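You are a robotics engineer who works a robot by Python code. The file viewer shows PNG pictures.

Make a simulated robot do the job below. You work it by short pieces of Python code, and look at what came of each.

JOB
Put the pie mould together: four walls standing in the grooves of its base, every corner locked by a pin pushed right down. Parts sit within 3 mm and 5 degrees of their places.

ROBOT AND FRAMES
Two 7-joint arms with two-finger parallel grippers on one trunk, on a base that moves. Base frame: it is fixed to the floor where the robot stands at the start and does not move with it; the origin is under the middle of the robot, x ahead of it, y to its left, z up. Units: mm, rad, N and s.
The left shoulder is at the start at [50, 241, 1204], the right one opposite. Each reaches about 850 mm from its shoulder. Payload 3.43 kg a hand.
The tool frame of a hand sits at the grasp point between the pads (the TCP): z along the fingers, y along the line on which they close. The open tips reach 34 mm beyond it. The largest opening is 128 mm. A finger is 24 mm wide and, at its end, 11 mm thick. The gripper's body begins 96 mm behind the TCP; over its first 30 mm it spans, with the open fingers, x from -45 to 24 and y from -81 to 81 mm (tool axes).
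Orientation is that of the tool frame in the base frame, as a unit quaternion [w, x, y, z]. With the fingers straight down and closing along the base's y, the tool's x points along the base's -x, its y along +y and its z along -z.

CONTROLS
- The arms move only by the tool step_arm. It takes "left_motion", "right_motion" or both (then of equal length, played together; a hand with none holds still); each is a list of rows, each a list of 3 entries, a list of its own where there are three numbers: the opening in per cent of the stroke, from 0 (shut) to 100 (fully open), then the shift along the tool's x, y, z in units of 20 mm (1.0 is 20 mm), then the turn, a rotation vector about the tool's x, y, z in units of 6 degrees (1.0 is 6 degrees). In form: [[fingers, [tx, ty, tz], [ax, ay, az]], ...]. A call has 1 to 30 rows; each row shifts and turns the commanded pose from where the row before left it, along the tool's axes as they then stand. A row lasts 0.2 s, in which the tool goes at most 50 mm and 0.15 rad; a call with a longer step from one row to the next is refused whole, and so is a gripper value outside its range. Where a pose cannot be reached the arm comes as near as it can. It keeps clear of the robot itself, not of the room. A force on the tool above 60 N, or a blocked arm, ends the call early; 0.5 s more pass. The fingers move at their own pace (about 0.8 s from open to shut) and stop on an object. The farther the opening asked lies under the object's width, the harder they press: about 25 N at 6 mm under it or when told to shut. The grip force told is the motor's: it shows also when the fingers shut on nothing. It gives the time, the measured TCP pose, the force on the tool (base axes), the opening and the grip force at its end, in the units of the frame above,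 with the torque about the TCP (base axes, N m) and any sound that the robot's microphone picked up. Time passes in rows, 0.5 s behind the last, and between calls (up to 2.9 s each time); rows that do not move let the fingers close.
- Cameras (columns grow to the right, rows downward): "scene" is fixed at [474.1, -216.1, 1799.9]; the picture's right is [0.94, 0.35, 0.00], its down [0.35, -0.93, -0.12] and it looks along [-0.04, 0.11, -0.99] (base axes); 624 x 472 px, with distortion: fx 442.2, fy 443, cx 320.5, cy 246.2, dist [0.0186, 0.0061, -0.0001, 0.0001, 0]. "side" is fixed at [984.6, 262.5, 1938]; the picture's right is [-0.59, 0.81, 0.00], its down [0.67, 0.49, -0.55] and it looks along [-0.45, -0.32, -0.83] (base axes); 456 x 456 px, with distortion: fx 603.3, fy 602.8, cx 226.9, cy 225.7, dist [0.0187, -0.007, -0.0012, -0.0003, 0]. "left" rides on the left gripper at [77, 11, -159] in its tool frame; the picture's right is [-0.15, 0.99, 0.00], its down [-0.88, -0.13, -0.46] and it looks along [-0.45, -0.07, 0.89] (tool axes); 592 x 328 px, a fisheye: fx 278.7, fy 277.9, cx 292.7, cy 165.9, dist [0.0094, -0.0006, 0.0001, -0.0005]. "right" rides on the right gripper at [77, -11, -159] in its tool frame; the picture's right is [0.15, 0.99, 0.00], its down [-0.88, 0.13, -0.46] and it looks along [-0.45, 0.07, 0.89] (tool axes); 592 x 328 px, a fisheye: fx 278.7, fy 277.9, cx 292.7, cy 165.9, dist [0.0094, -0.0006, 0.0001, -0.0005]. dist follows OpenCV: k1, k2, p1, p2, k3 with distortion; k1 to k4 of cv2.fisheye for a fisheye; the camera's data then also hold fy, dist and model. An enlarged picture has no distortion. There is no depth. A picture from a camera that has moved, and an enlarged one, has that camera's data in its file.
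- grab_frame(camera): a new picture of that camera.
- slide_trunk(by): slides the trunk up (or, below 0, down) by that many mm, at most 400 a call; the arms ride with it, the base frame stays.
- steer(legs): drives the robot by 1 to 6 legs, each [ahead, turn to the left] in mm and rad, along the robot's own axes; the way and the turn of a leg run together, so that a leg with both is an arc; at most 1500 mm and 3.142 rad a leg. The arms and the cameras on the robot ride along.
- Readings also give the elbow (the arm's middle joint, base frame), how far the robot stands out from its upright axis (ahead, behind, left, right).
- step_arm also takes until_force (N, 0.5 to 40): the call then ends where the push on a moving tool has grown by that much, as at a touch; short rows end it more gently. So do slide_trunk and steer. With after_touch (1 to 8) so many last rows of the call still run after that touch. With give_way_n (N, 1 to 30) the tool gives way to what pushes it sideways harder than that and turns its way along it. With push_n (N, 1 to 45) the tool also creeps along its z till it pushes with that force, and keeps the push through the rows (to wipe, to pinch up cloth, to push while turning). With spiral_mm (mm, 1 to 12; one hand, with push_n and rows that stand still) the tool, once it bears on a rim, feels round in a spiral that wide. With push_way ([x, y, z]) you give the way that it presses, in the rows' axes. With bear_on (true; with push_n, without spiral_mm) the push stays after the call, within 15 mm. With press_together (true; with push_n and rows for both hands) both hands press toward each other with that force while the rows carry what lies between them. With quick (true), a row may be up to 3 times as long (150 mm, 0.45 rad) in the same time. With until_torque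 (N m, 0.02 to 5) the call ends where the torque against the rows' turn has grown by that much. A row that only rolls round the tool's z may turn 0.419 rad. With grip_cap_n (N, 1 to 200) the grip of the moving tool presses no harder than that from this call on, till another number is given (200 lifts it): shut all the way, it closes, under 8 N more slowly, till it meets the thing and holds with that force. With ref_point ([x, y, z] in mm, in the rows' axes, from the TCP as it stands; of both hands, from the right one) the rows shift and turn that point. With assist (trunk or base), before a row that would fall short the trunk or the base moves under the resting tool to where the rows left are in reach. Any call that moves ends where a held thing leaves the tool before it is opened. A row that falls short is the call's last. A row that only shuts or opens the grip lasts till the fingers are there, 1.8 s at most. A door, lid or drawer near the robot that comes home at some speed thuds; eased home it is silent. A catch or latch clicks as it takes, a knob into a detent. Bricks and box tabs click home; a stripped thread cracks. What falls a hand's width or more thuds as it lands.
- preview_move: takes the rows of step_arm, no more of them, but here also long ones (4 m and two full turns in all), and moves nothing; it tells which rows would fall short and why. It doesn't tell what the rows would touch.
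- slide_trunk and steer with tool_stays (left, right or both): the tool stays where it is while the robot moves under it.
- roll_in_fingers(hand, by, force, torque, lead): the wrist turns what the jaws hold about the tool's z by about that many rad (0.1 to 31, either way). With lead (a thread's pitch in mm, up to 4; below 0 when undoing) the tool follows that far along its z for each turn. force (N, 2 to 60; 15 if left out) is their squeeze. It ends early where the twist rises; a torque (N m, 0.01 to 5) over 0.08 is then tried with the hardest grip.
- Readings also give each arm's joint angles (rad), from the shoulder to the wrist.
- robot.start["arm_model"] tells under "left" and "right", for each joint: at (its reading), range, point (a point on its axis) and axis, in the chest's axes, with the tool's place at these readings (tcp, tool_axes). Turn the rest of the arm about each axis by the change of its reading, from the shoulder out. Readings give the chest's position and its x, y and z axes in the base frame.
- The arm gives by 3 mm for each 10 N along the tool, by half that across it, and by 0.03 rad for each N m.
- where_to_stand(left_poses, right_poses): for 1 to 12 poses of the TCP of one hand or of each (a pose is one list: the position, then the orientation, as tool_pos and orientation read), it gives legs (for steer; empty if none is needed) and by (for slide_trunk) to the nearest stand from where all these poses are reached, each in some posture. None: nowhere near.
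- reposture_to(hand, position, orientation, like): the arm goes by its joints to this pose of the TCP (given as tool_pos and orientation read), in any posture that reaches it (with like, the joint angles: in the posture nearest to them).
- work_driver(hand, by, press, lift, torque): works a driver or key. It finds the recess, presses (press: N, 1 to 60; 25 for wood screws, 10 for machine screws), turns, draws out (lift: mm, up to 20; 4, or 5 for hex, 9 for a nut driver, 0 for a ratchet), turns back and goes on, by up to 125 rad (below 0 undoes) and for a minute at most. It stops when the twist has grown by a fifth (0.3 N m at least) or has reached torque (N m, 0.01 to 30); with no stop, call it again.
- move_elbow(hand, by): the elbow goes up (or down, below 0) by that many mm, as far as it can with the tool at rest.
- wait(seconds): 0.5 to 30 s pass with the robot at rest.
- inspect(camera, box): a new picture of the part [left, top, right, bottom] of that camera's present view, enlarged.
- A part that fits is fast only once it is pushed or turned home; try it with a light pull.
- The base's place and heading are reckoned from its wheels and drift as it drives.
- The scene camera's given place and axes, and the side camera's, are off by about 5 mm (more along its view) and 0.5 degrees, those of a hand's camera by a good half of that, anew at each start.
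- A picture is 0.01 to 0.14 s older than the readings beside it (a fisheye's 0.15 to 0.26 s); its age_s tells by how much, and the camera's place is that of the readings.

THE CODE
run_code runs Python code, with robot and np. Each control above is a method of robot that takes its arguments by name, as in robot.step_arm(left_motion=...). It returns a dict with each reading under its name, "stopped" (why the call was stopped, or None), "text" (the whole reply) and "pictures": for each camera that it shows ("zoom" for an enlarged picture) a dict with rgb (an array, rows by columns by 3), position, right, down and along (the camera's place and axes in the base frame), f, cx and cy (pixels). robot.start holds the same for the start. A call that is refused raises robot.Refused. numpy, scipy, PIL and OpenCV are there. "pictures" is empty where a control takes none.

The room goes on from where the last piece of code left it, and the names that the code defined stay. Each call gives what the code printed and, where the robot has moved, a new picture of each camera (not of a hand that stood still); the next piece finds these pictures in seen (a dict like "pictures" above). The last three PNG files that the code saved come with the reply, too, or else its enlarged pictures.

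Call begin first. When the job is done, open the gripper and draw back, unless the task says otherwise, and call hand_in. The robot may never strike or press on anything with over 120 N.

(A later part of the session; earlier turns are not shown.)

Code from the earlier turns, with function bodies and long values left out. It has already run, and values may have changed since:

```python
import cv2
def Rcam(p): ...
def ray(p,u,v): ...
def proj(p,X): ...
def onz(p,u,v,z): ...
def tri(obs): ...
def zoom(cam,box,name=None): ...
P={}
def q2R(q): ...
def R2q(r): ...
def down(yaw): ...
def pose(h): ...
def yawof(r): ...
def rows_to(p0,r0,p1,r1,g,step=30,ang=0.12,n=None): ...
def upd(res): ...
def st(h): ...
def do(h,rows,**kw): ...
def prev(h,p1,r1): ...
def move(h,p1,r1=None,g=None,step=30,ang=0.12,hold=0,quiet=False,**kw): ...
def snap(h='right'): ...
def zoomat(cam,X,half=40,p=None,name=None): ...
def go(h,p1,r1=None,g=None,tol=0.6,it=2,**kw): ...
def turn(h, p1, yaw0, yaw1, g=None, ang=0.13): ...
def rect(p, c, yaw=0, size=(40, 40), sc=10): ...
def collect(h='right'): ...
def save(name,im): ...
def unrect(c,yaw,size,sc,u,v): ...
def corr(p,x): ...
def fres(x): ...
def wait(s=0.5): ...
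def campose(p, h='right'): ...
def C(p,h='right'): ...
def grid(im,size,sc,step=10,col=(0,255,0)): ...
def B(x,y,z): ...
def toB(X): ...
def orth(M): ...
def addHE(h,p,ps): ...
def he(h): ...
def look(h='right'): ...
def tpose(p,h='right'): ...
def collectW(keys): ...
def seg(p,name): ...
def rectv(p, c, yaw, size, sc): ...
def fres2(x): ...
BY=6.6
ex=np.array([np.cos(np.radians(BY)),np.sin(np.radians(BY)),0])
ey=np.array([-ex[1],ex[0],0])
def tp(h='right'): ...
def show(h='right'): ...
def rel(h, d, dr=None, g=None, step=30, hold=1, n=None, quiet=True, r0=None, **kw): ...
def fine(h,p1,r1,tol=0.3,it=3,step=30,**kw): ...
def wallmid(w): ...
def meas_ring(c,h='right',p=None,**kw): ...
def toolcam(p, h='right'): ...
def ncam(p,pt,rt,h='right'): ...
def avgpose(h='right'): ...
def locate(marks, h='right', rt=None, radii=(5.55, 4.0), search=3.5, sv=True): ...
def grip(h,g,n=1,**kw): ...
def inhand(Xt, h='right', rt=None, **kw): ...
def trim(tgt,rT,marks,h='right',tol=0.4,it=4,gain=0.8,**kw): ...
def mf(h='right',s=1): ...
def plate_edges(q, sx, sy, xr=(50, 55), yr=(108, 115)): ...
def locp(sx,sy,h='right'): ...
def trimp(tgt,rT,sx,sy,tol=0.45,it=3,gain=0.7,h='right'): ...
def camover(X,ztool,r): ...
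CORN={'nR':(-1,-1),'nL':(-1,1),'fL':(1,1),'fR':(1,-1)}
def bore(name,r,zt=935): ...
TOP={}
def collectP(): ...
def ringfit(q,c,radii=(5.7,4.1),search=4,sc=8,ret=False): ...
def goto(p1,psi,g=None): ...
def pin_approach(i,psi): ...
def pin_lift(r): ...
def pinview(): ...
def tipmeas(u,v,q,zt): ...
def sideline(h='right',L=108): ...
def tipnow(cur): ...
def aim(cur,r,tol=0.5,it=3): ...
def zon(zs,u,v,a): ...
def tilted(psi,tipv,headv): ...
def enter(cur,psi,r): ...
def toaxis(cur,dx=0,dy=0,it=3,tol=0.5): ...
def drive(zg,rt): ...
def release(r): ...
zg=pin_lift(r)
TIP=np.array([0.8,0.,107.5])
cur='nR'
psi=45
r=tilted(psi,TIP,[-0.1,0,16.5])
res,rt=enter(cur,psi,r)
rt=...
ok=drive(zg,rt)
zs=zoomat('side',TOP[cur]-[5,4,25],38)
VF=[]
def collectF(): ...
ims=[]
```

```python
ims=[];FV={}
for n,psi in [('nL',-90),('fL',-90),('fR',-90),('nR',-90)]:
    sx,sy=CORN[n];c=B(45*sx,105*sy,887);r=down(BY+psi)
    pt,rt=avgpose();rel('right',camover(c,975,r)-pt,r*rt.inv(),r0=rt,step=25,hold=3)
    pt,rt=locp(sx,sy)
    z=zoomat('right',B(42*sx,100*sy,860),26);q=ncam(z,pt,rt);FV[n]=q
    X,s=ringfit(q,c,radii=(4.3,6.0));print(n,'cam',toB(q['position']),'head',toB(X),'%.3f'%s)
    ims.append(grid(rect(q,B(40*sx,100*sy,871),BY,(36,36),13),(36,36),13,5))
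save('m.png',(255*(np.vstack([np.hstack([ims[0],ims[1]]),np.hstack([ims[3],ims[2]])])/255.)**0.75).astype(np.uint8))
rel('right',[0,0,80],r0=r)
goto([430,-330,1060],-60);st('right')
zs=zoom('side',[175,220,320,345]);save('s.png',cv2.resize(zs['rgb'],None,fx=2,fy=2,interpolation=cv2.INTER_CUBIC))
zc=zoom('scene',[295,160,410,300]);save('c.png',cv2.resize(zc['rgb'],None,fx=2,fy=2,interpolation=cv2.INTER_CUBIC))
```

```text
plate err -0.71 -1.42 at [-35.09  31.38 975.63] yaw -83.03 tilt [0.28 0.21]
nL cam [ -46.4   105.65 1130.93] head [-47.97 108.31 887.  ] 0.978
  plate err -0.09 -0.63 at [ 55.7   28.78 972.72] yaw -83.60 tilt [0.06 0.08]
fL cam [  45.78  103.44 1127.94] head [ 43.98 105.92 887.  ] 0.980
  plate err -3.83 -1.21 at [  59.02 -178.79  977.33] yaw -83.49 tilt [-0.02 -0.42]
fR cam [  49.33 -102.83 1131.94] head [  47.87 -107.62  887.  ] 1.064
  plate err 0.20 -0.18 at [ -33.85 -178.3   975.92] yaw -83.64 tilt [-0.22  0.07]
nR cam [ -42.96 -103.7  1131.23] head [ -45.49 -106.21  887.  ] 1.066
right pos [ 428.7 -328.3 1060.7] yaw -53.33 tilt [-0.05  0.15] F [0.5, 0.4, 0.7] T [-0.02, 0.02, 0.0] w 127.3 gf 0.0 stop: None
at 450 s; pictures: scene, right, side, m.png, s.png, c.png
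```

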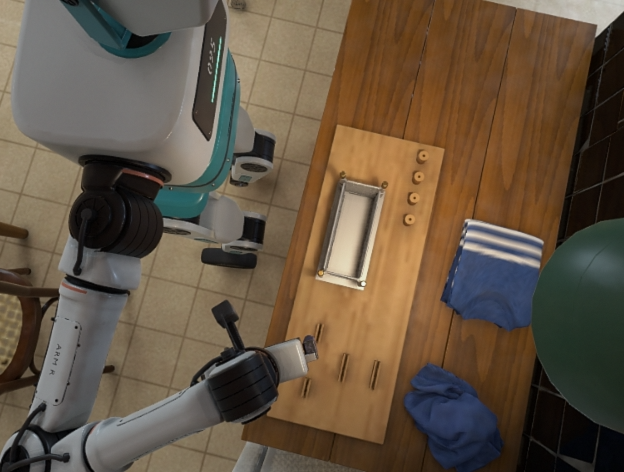

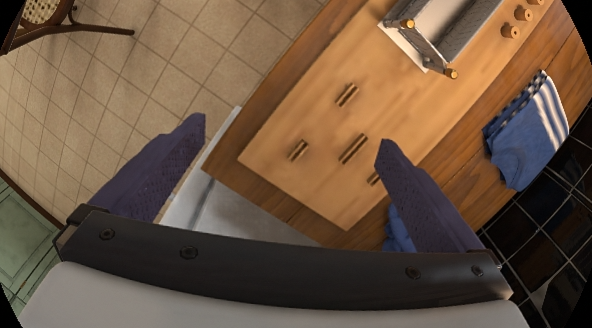

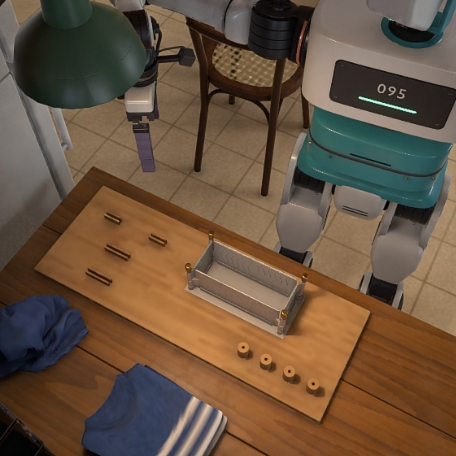

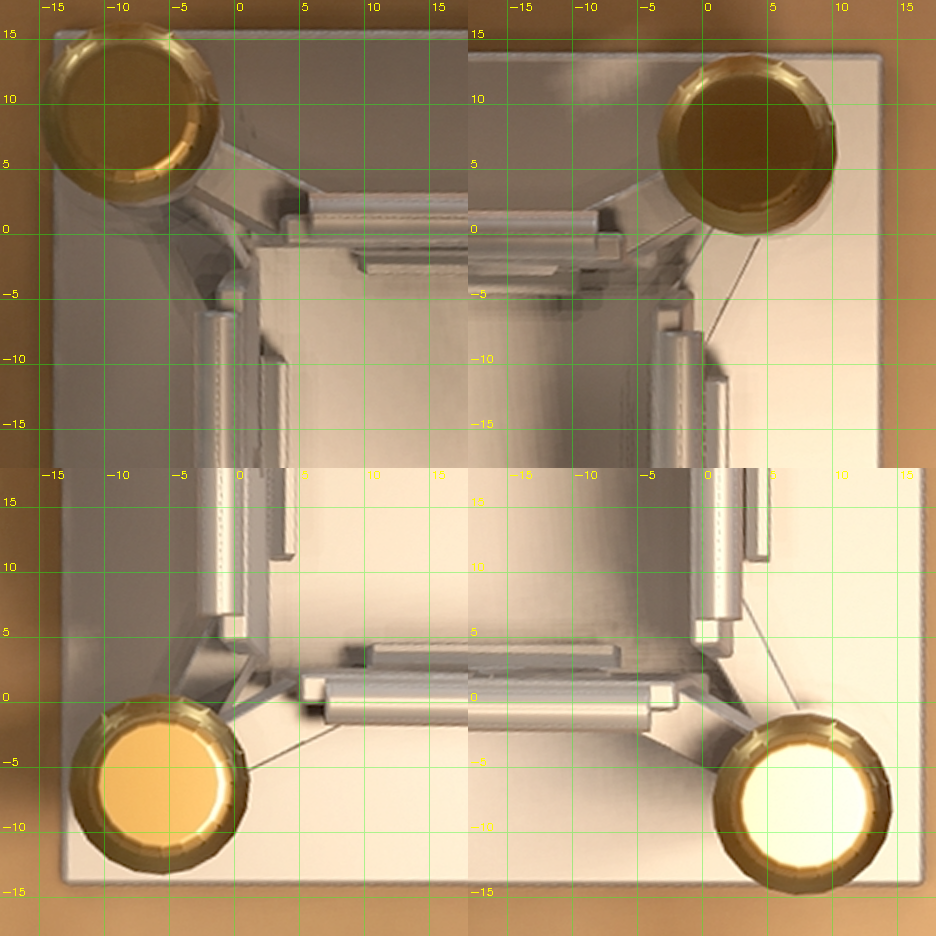

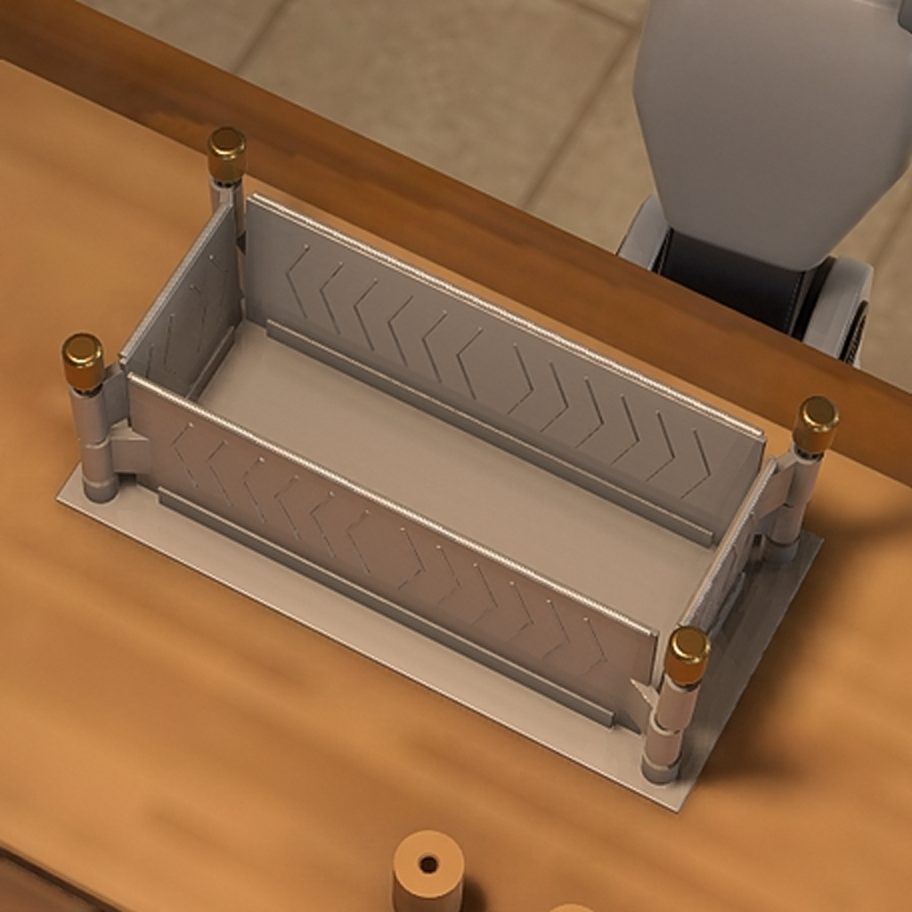

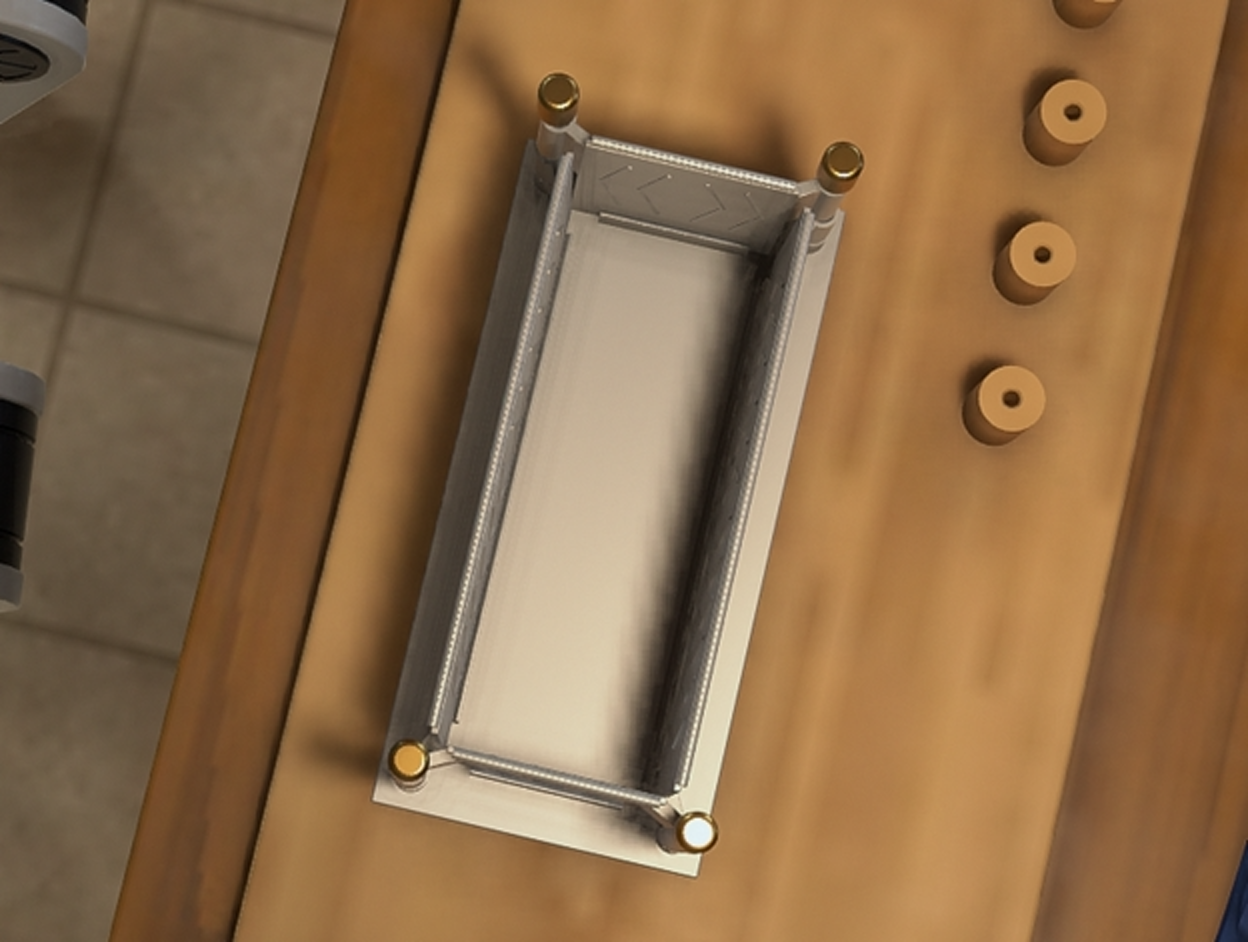

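```python
def straighten(n,psi,off):
    sx,sy=CORN[n];c=B(45*sx+off[0],105*sy+off[1],910);r=down(BY+psi)
    goto([c[0],c[1],1000],psi,g=24)
    pt,rt=avgpose();rel('right',[*(c-pt)[:2],935-pt[2]],r*rt.inv(),r0=rt,step=12,hold=3,quiet=False)
    pt,rt=locp(sx,sy)
    rel('right',[*(c-pt)[:2]*0.8,0],r0=rt)
    res=rel('right',[0,0,910.5-pt[2]],r0=r,step=3,hold=2,until_force=3,quiet=False)
    pt,rt=trimp(c,r,sx,sy,tol=0.6,it=3,gain=0.6)
    return r
r=straighten('nL',-122,(0.5,-0.4))
z,q=pinview()
```

```text
right pos [434.   50.2 934.8] yaw -115.32 tilt [-0.03  0.25] F [0.1, -0.4, 0.2] T [0.0, 0.0, 0.0] w 30.8 gf 0.1 stop: None
  plate err -0.63 -0.48 at [-45.24 107.2  935.62] yaw -115.29 tilt [0.06 0.27]
right pos [436.3  48.7 909.5] yaw -115.32 tilt [-0.03  0.25] F [0.3, -0.5, 0.2] T [0.0, 0.02, 0.0] w 30.8 gf 0.0 stop: None
  plate err -0.21 -0.40 at [-43.71 106.41 910.47] yaw -115.38 tilt [0.08 0.17]
  plate err -1.10 0.41 at [-43.71 105.29 909.86] yaw -115.22 tilt [0.12 0.18]
  plate err 0.61 -0.41 at [-44.34 104.87 909.84] yaw -115.27 tilt [-0.32  0.03]
at 460 s; pictures: scene, right, side, edge.png, pin.png
```

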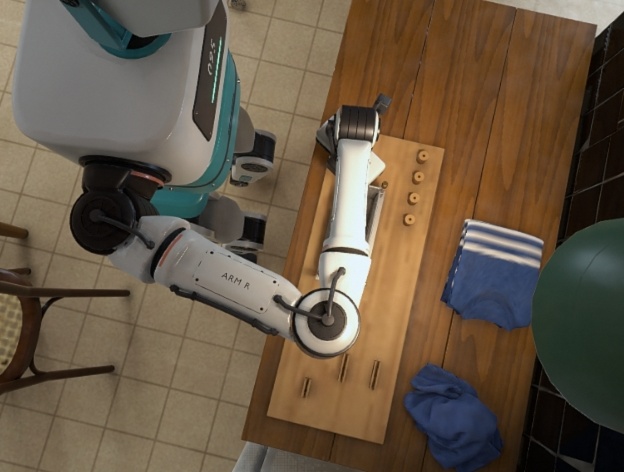

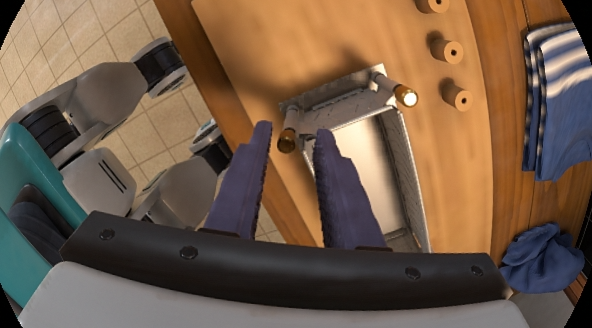

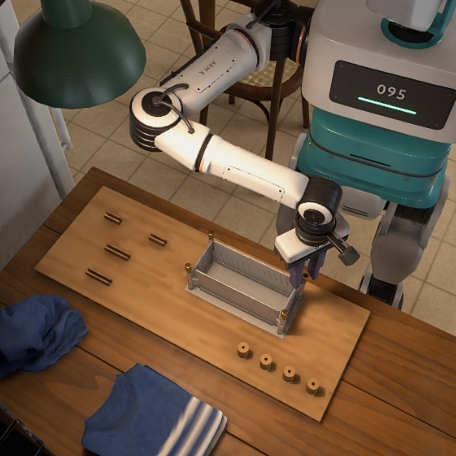

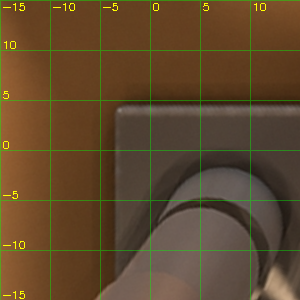

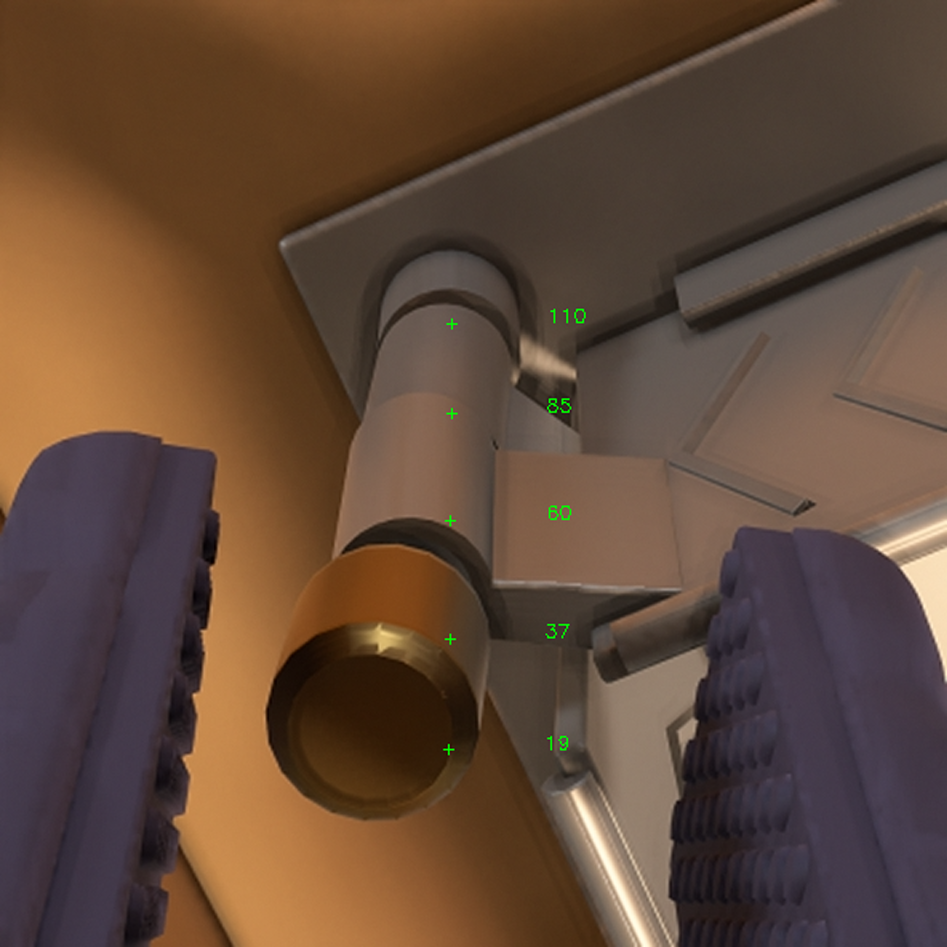

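```python
for g in (19,16,13,10): grip('right',g,1)
grip('right',6,2);mf()
rel('right',[0,0,-7],r0=r,step=0.7,hold=0,until_force=7,quiet=False)
rel('right',[0,0,0.8],r0=r,hold=1)
z,q=pinview();save('held.png',z['rgb'])
grip('right',12,2);grip('right',24,1)
wait(1);z,q=pinview()
rel('right',[0,0,50],r0=r,step=10,quiet=False)
```

```text
right pos [436.2  47.8 909.7] yaw -115.32 tilt [-0.41  0.01] F [-0.5, 0.5, 0.0] T [0.02, -0.01, 0.01] w 24.6 gf 0.1 stop: None
right pos [436.2  47.8 909.7] yaw -115.32 tilt [-0.41  0.01] F [-0.5, 0.3, 0.0] T [0.05, 0.01, -0.03] w 20.7 gf 0.1 stop: None
right pos [436.2  47.8 909.7] yaw -115.32 tilt [-0.41  0.01] F [0.1, 0.9, -0.4] T [0.02, -0.01, 0.0] w 16.6 gf 0.1 stop: None
right pos [436.2  47.8 909.7] yaw -115.32 tilt [-0.41  0.01] F [-0.5, 0.3, -0.4] T [0.0, 0.0, -0.01] w 12.7 gf 0.2 stop: None
right pos [436.2  47.8 909.7] yaw -115.32 tilt [-0.41  0.01] F [0.4, -0.3, -0.5] T [-0.02, 0.02, 0.0] w 11.9 gf 15.7 stop: None
mean F [-0.08, 0.04, 0.03] B [-0.07  0.05] T [-0.01, 0.0, -0.01]
right pos [435.   47.3 910.2] yaw -115.32 tilt [-0.12  0.19] F [-0.5, 0.2, 1.1] T [0.01, 0.0, 0.01] w 11.9 gf 16.1 stop: stopped in row 6 (right hand): the force on the tool changed by as much as was asked; the commanded pose now lies on the row's line, as far along as the tool got
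right pos [435.2  47.1 911.7] yaw -115.32 tilt [-0.12  0.19] F [0.4, -0.5, 0.2] T [0.01, 0.01, 0.0] w 15.0 gf 0.0 stop: None
right pos [435.2  47.1 911.7] yaw -115.32 tilt [-0.12  0.19] F [-0.2, 0.6, 0.1] T [0.0, -0.02, 0.04] w 31.0 gf 0.1 stop: None
right pos [435.2  47.2 963. ] yaw -115.32 tilt [-0.12  0.19] F [-0.3, -0.3, -0.7] T [0.0, -0.01, 0.01] w 31.0 gf 0.0 stop: None
at 470 s; pictures: scene, right, side, held.png, pin.png
```

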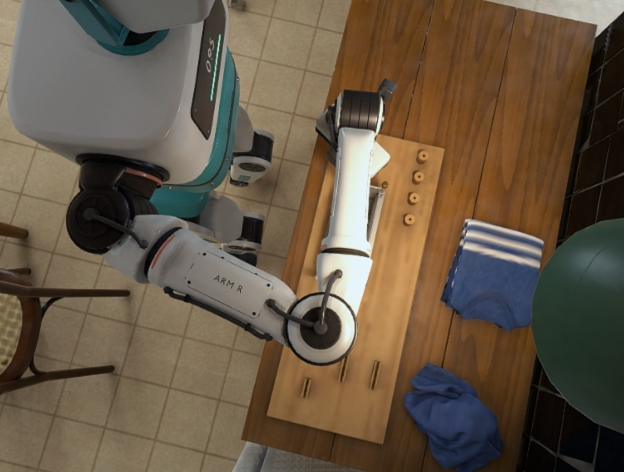

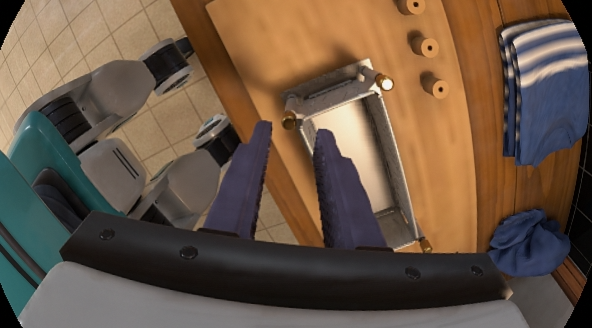

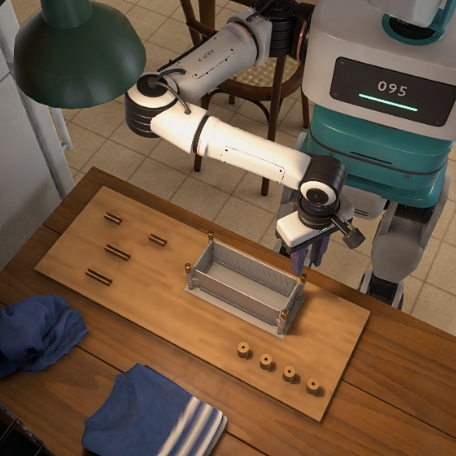

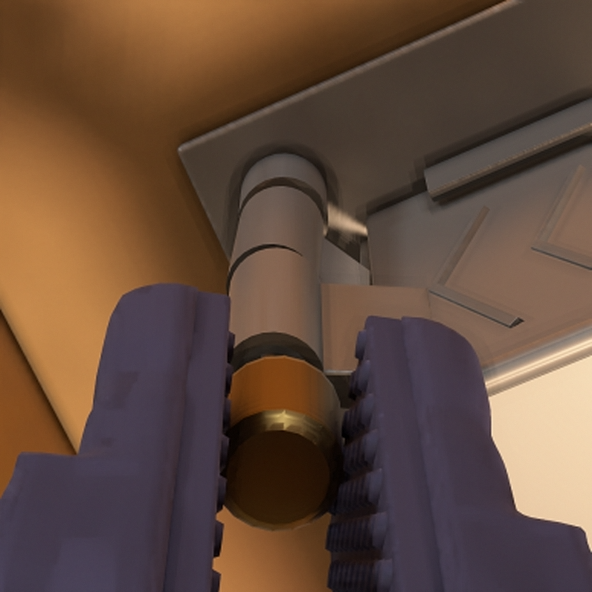

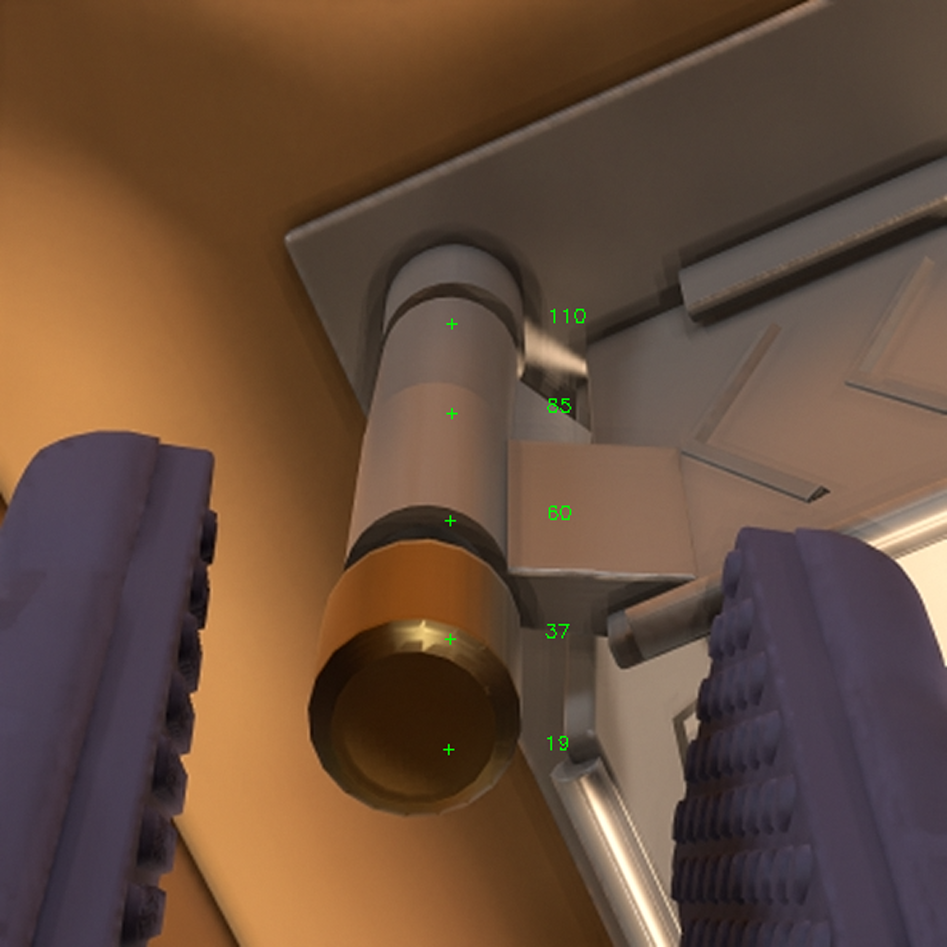

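```python
rel('right',[0,0,90],r0=r,g=100)
goto([430,-330,1060],-60);wait(3);st('right');st('left')
zs=zoom('side',[175,220,320,345]);save('s.png',cv2.resize(zs['rgb'],None,fx=2,fy=2,interpolation=cv2.INTER_CUBIC))
zc=zoom('scene',[295,160,410,300]);save('c.png',cv2.resize(zc['rgb'],None,fx=2,fy=2,interpolation=cv2.INTER_CUBIC))
ims=[]
for n,k in [('nL','sock_nearL'),('fL','sock_farL'),('fR','sock_farR'),('nR','sock_nearR')]:
    c=P[k]+[0,0,79];obs=[];row=[]
    for cam in ('scene','side'):
        z=zoomat(cam,c,38);X,s,im=ringfit(z,c,radii=(4.2,),search=4,ret=True);obs.append((z,*proj(z,X)[0]));row.append(im)
    X,e=tri(obs);d=X-P[k];print(n,'head top minus socket top: %.1f %.1f %.1f'%(d@ex,d@ey,d[2]),e);ims.append(np.vstack(row))
save('m.png',np.hstack(ims))
```

```text
right pos [ 429.4 -328.  1059.6] yaw -53.59 tilt [-0.1   0.05] F [-0.3, -0.3, 0.1] T [0.05, 0.0, 0.01] w 128.0 gf 0.1 stop: None
left pos [ 359.7  419.9 1065.1] yaw 14.25 tilt [0. 0.] F [-0.8, -0.2, 0.6] T [0.0, 0.04, 0.0] w 127.8 gf 0.1 stop: None
nL head top minus socket top: -0.4 1.4 84.3 [0.7, 0.7]
fL head top minus socket top: -0.7 2.3 84.4 [1.14, 1.14]
fR head top minus socket top: 0.7 -2.0 84.1 [1.67, 1.67]
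nR head top minus socket top: 0.6 -0.9 84.3 [1.44, 1.44]
at 477 s; pictures: scene, right, side, s.png, c.png, m.png
```

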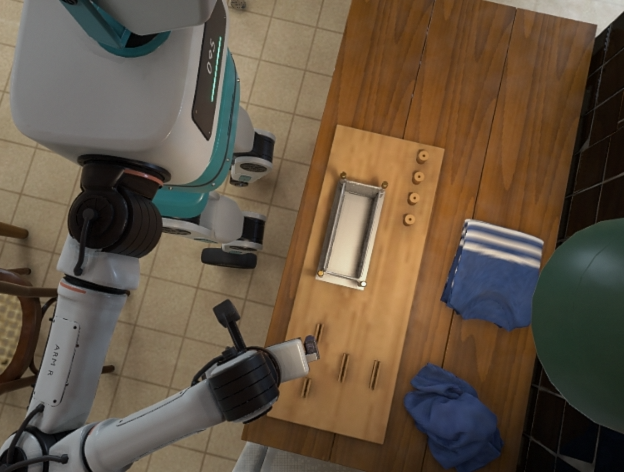

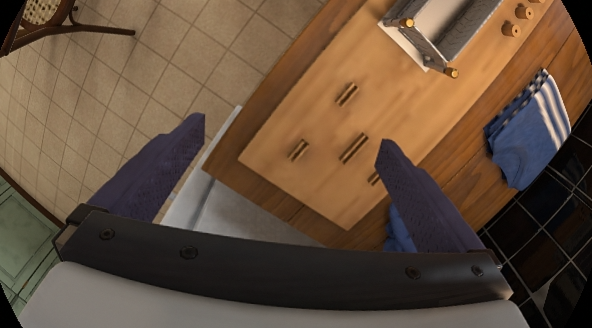

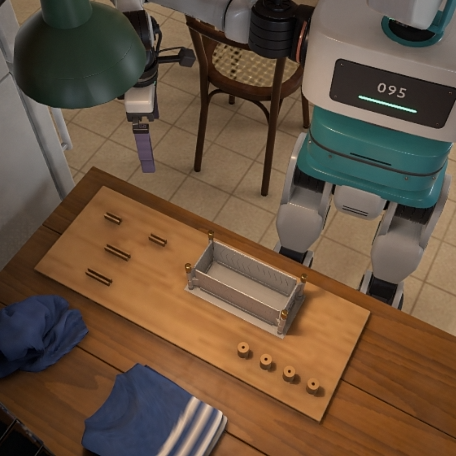

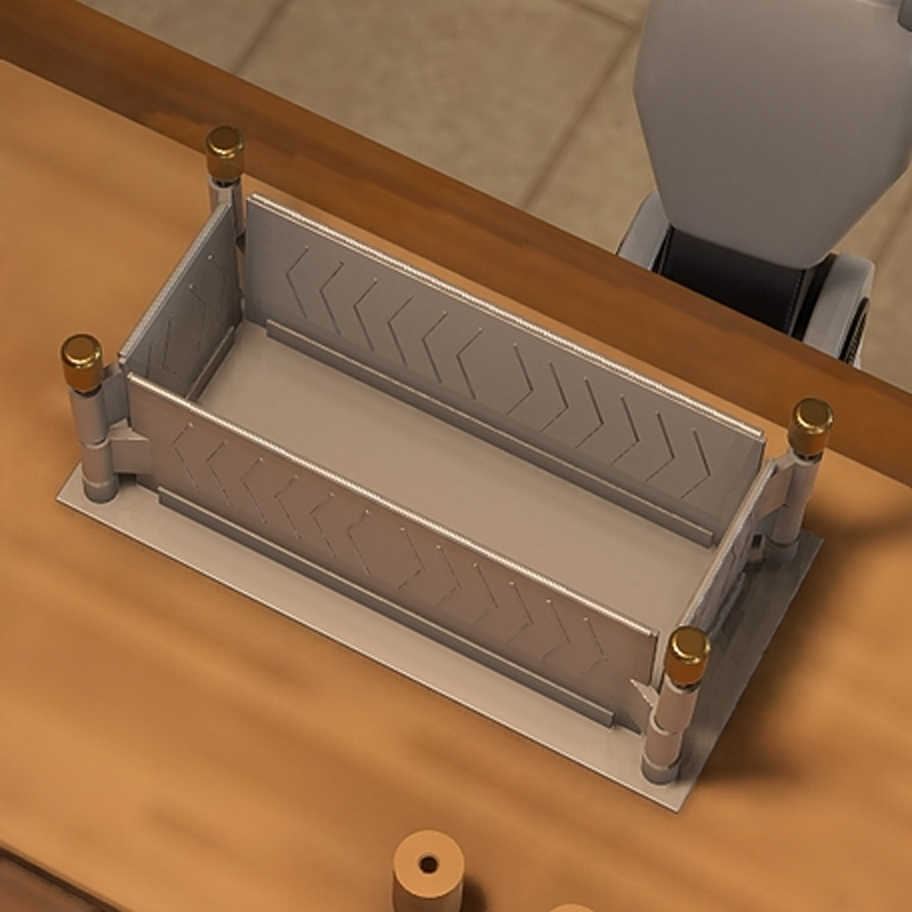

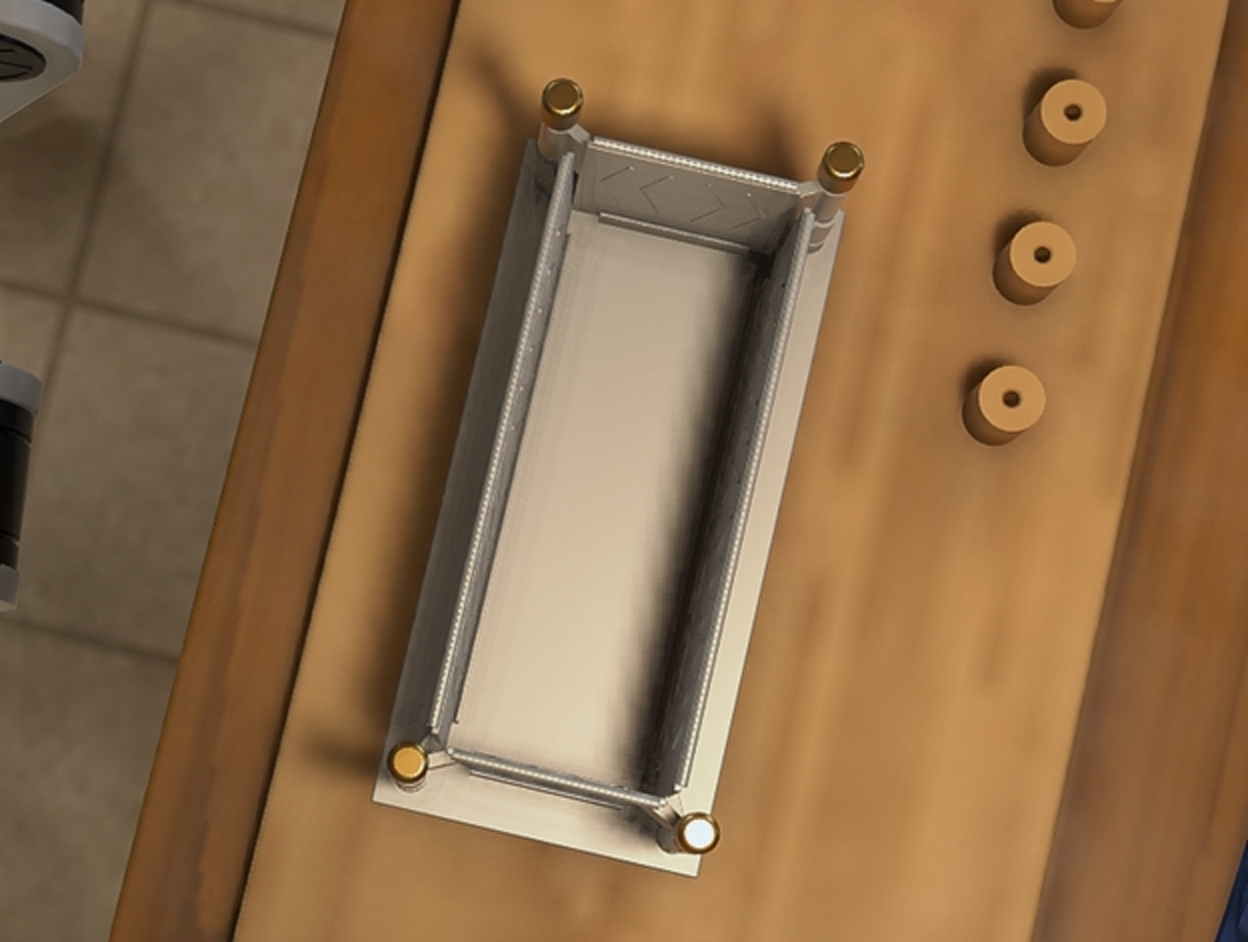

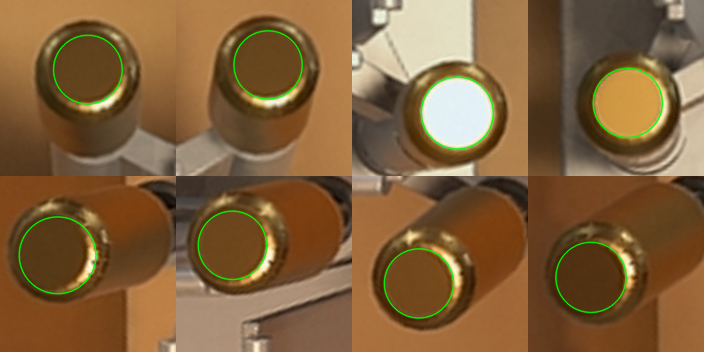

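```python
for k in ('sock_farL','sock_farR'):
    z=zoomat('side',P[k]+[0,0,35],38);im=cv2.resize(z['rgb'],None,fx=2,fy=2,interpolation=cv2.INTER_CUBIC)
    th=np.linspace(0,2*np.pi,60)
    c,_=ringfit(z,[*P[k][:2],883.],radii=(4.2,),search=5)
    for zz,rad,cc in ((883.,4.2,c),(883.-92,6.0,P[k])):
        pts=proj(z,np.stack([cc[0]+rad*np.cos(th),cc[1]+rad*np.sin(th),np.full(60,zz)],1))*2+0.5
        cv2.polylines(im,[np.round(pts*16).astype(np.int32)],True,(0,255,0),1,cv2.LINE_AA,4)
    save(k+'.png',im)
print('plate corner now',tri([(zc,697/2,877/2),(zs,56/2,501/2)])[0],'start',P['corner_fR'])
```

```text
plate corner now [ 558.03 -163.98  787.34] start [ 557.44 -163.92  789.07]
at 477 s; pictures: sock_farL.png, sock_farR.png
```

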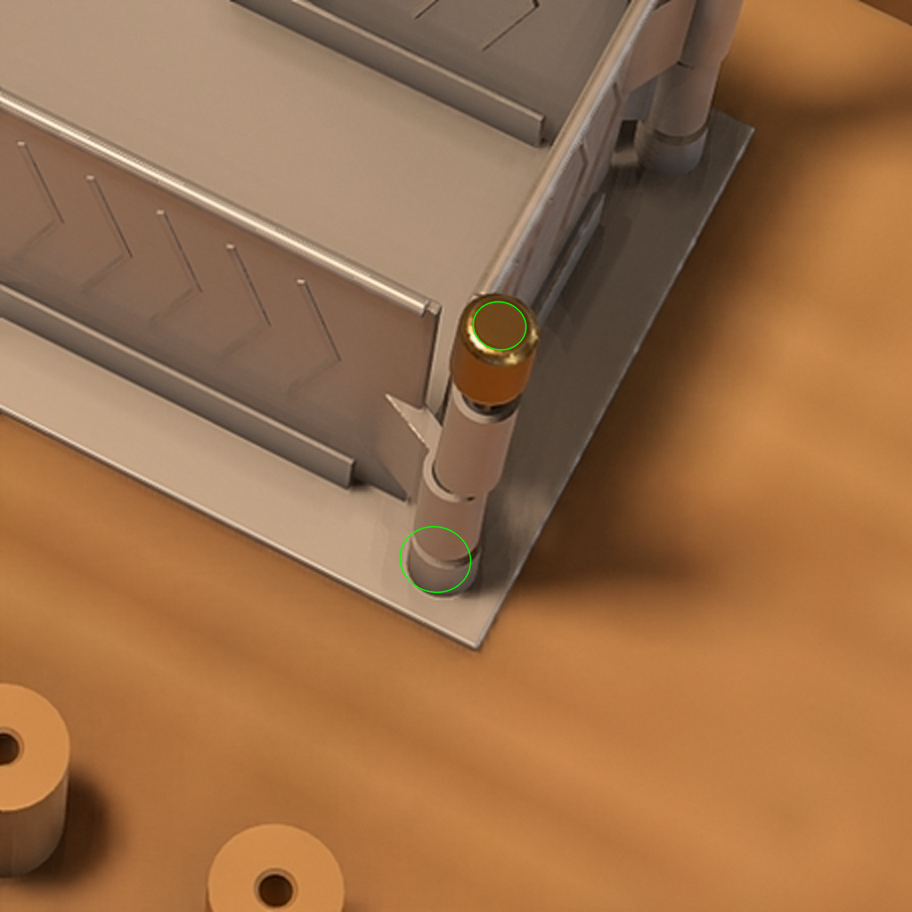

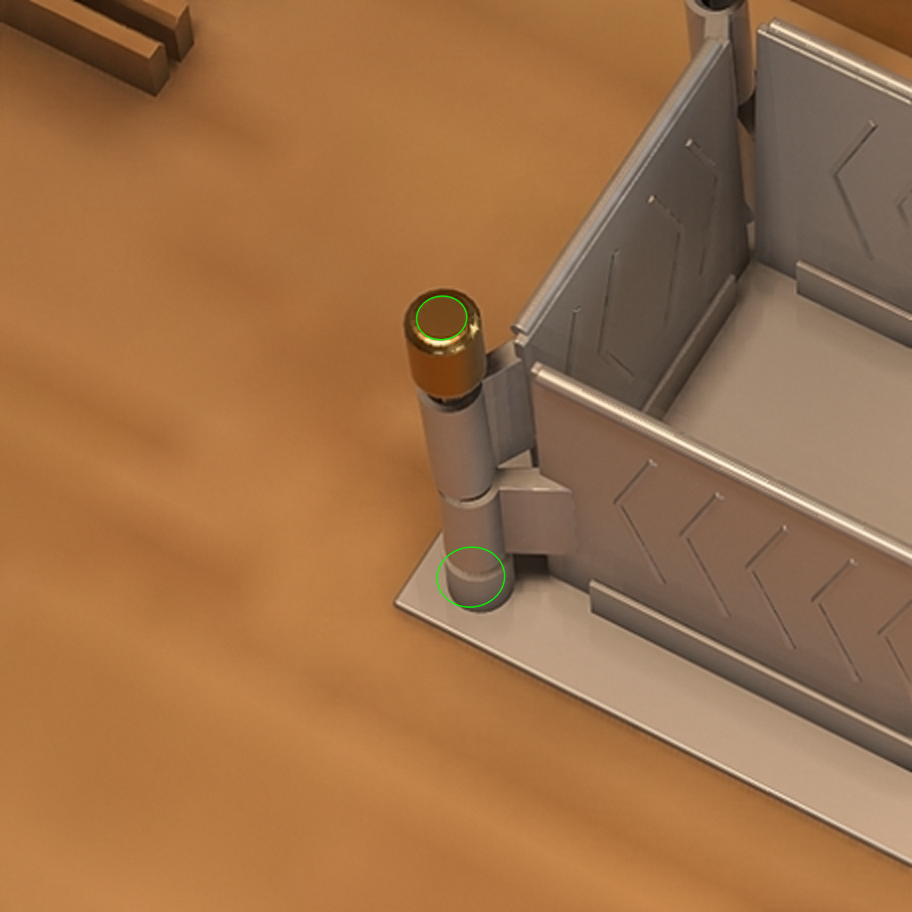

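Request:
hand_in()

```text
Handed in.
```

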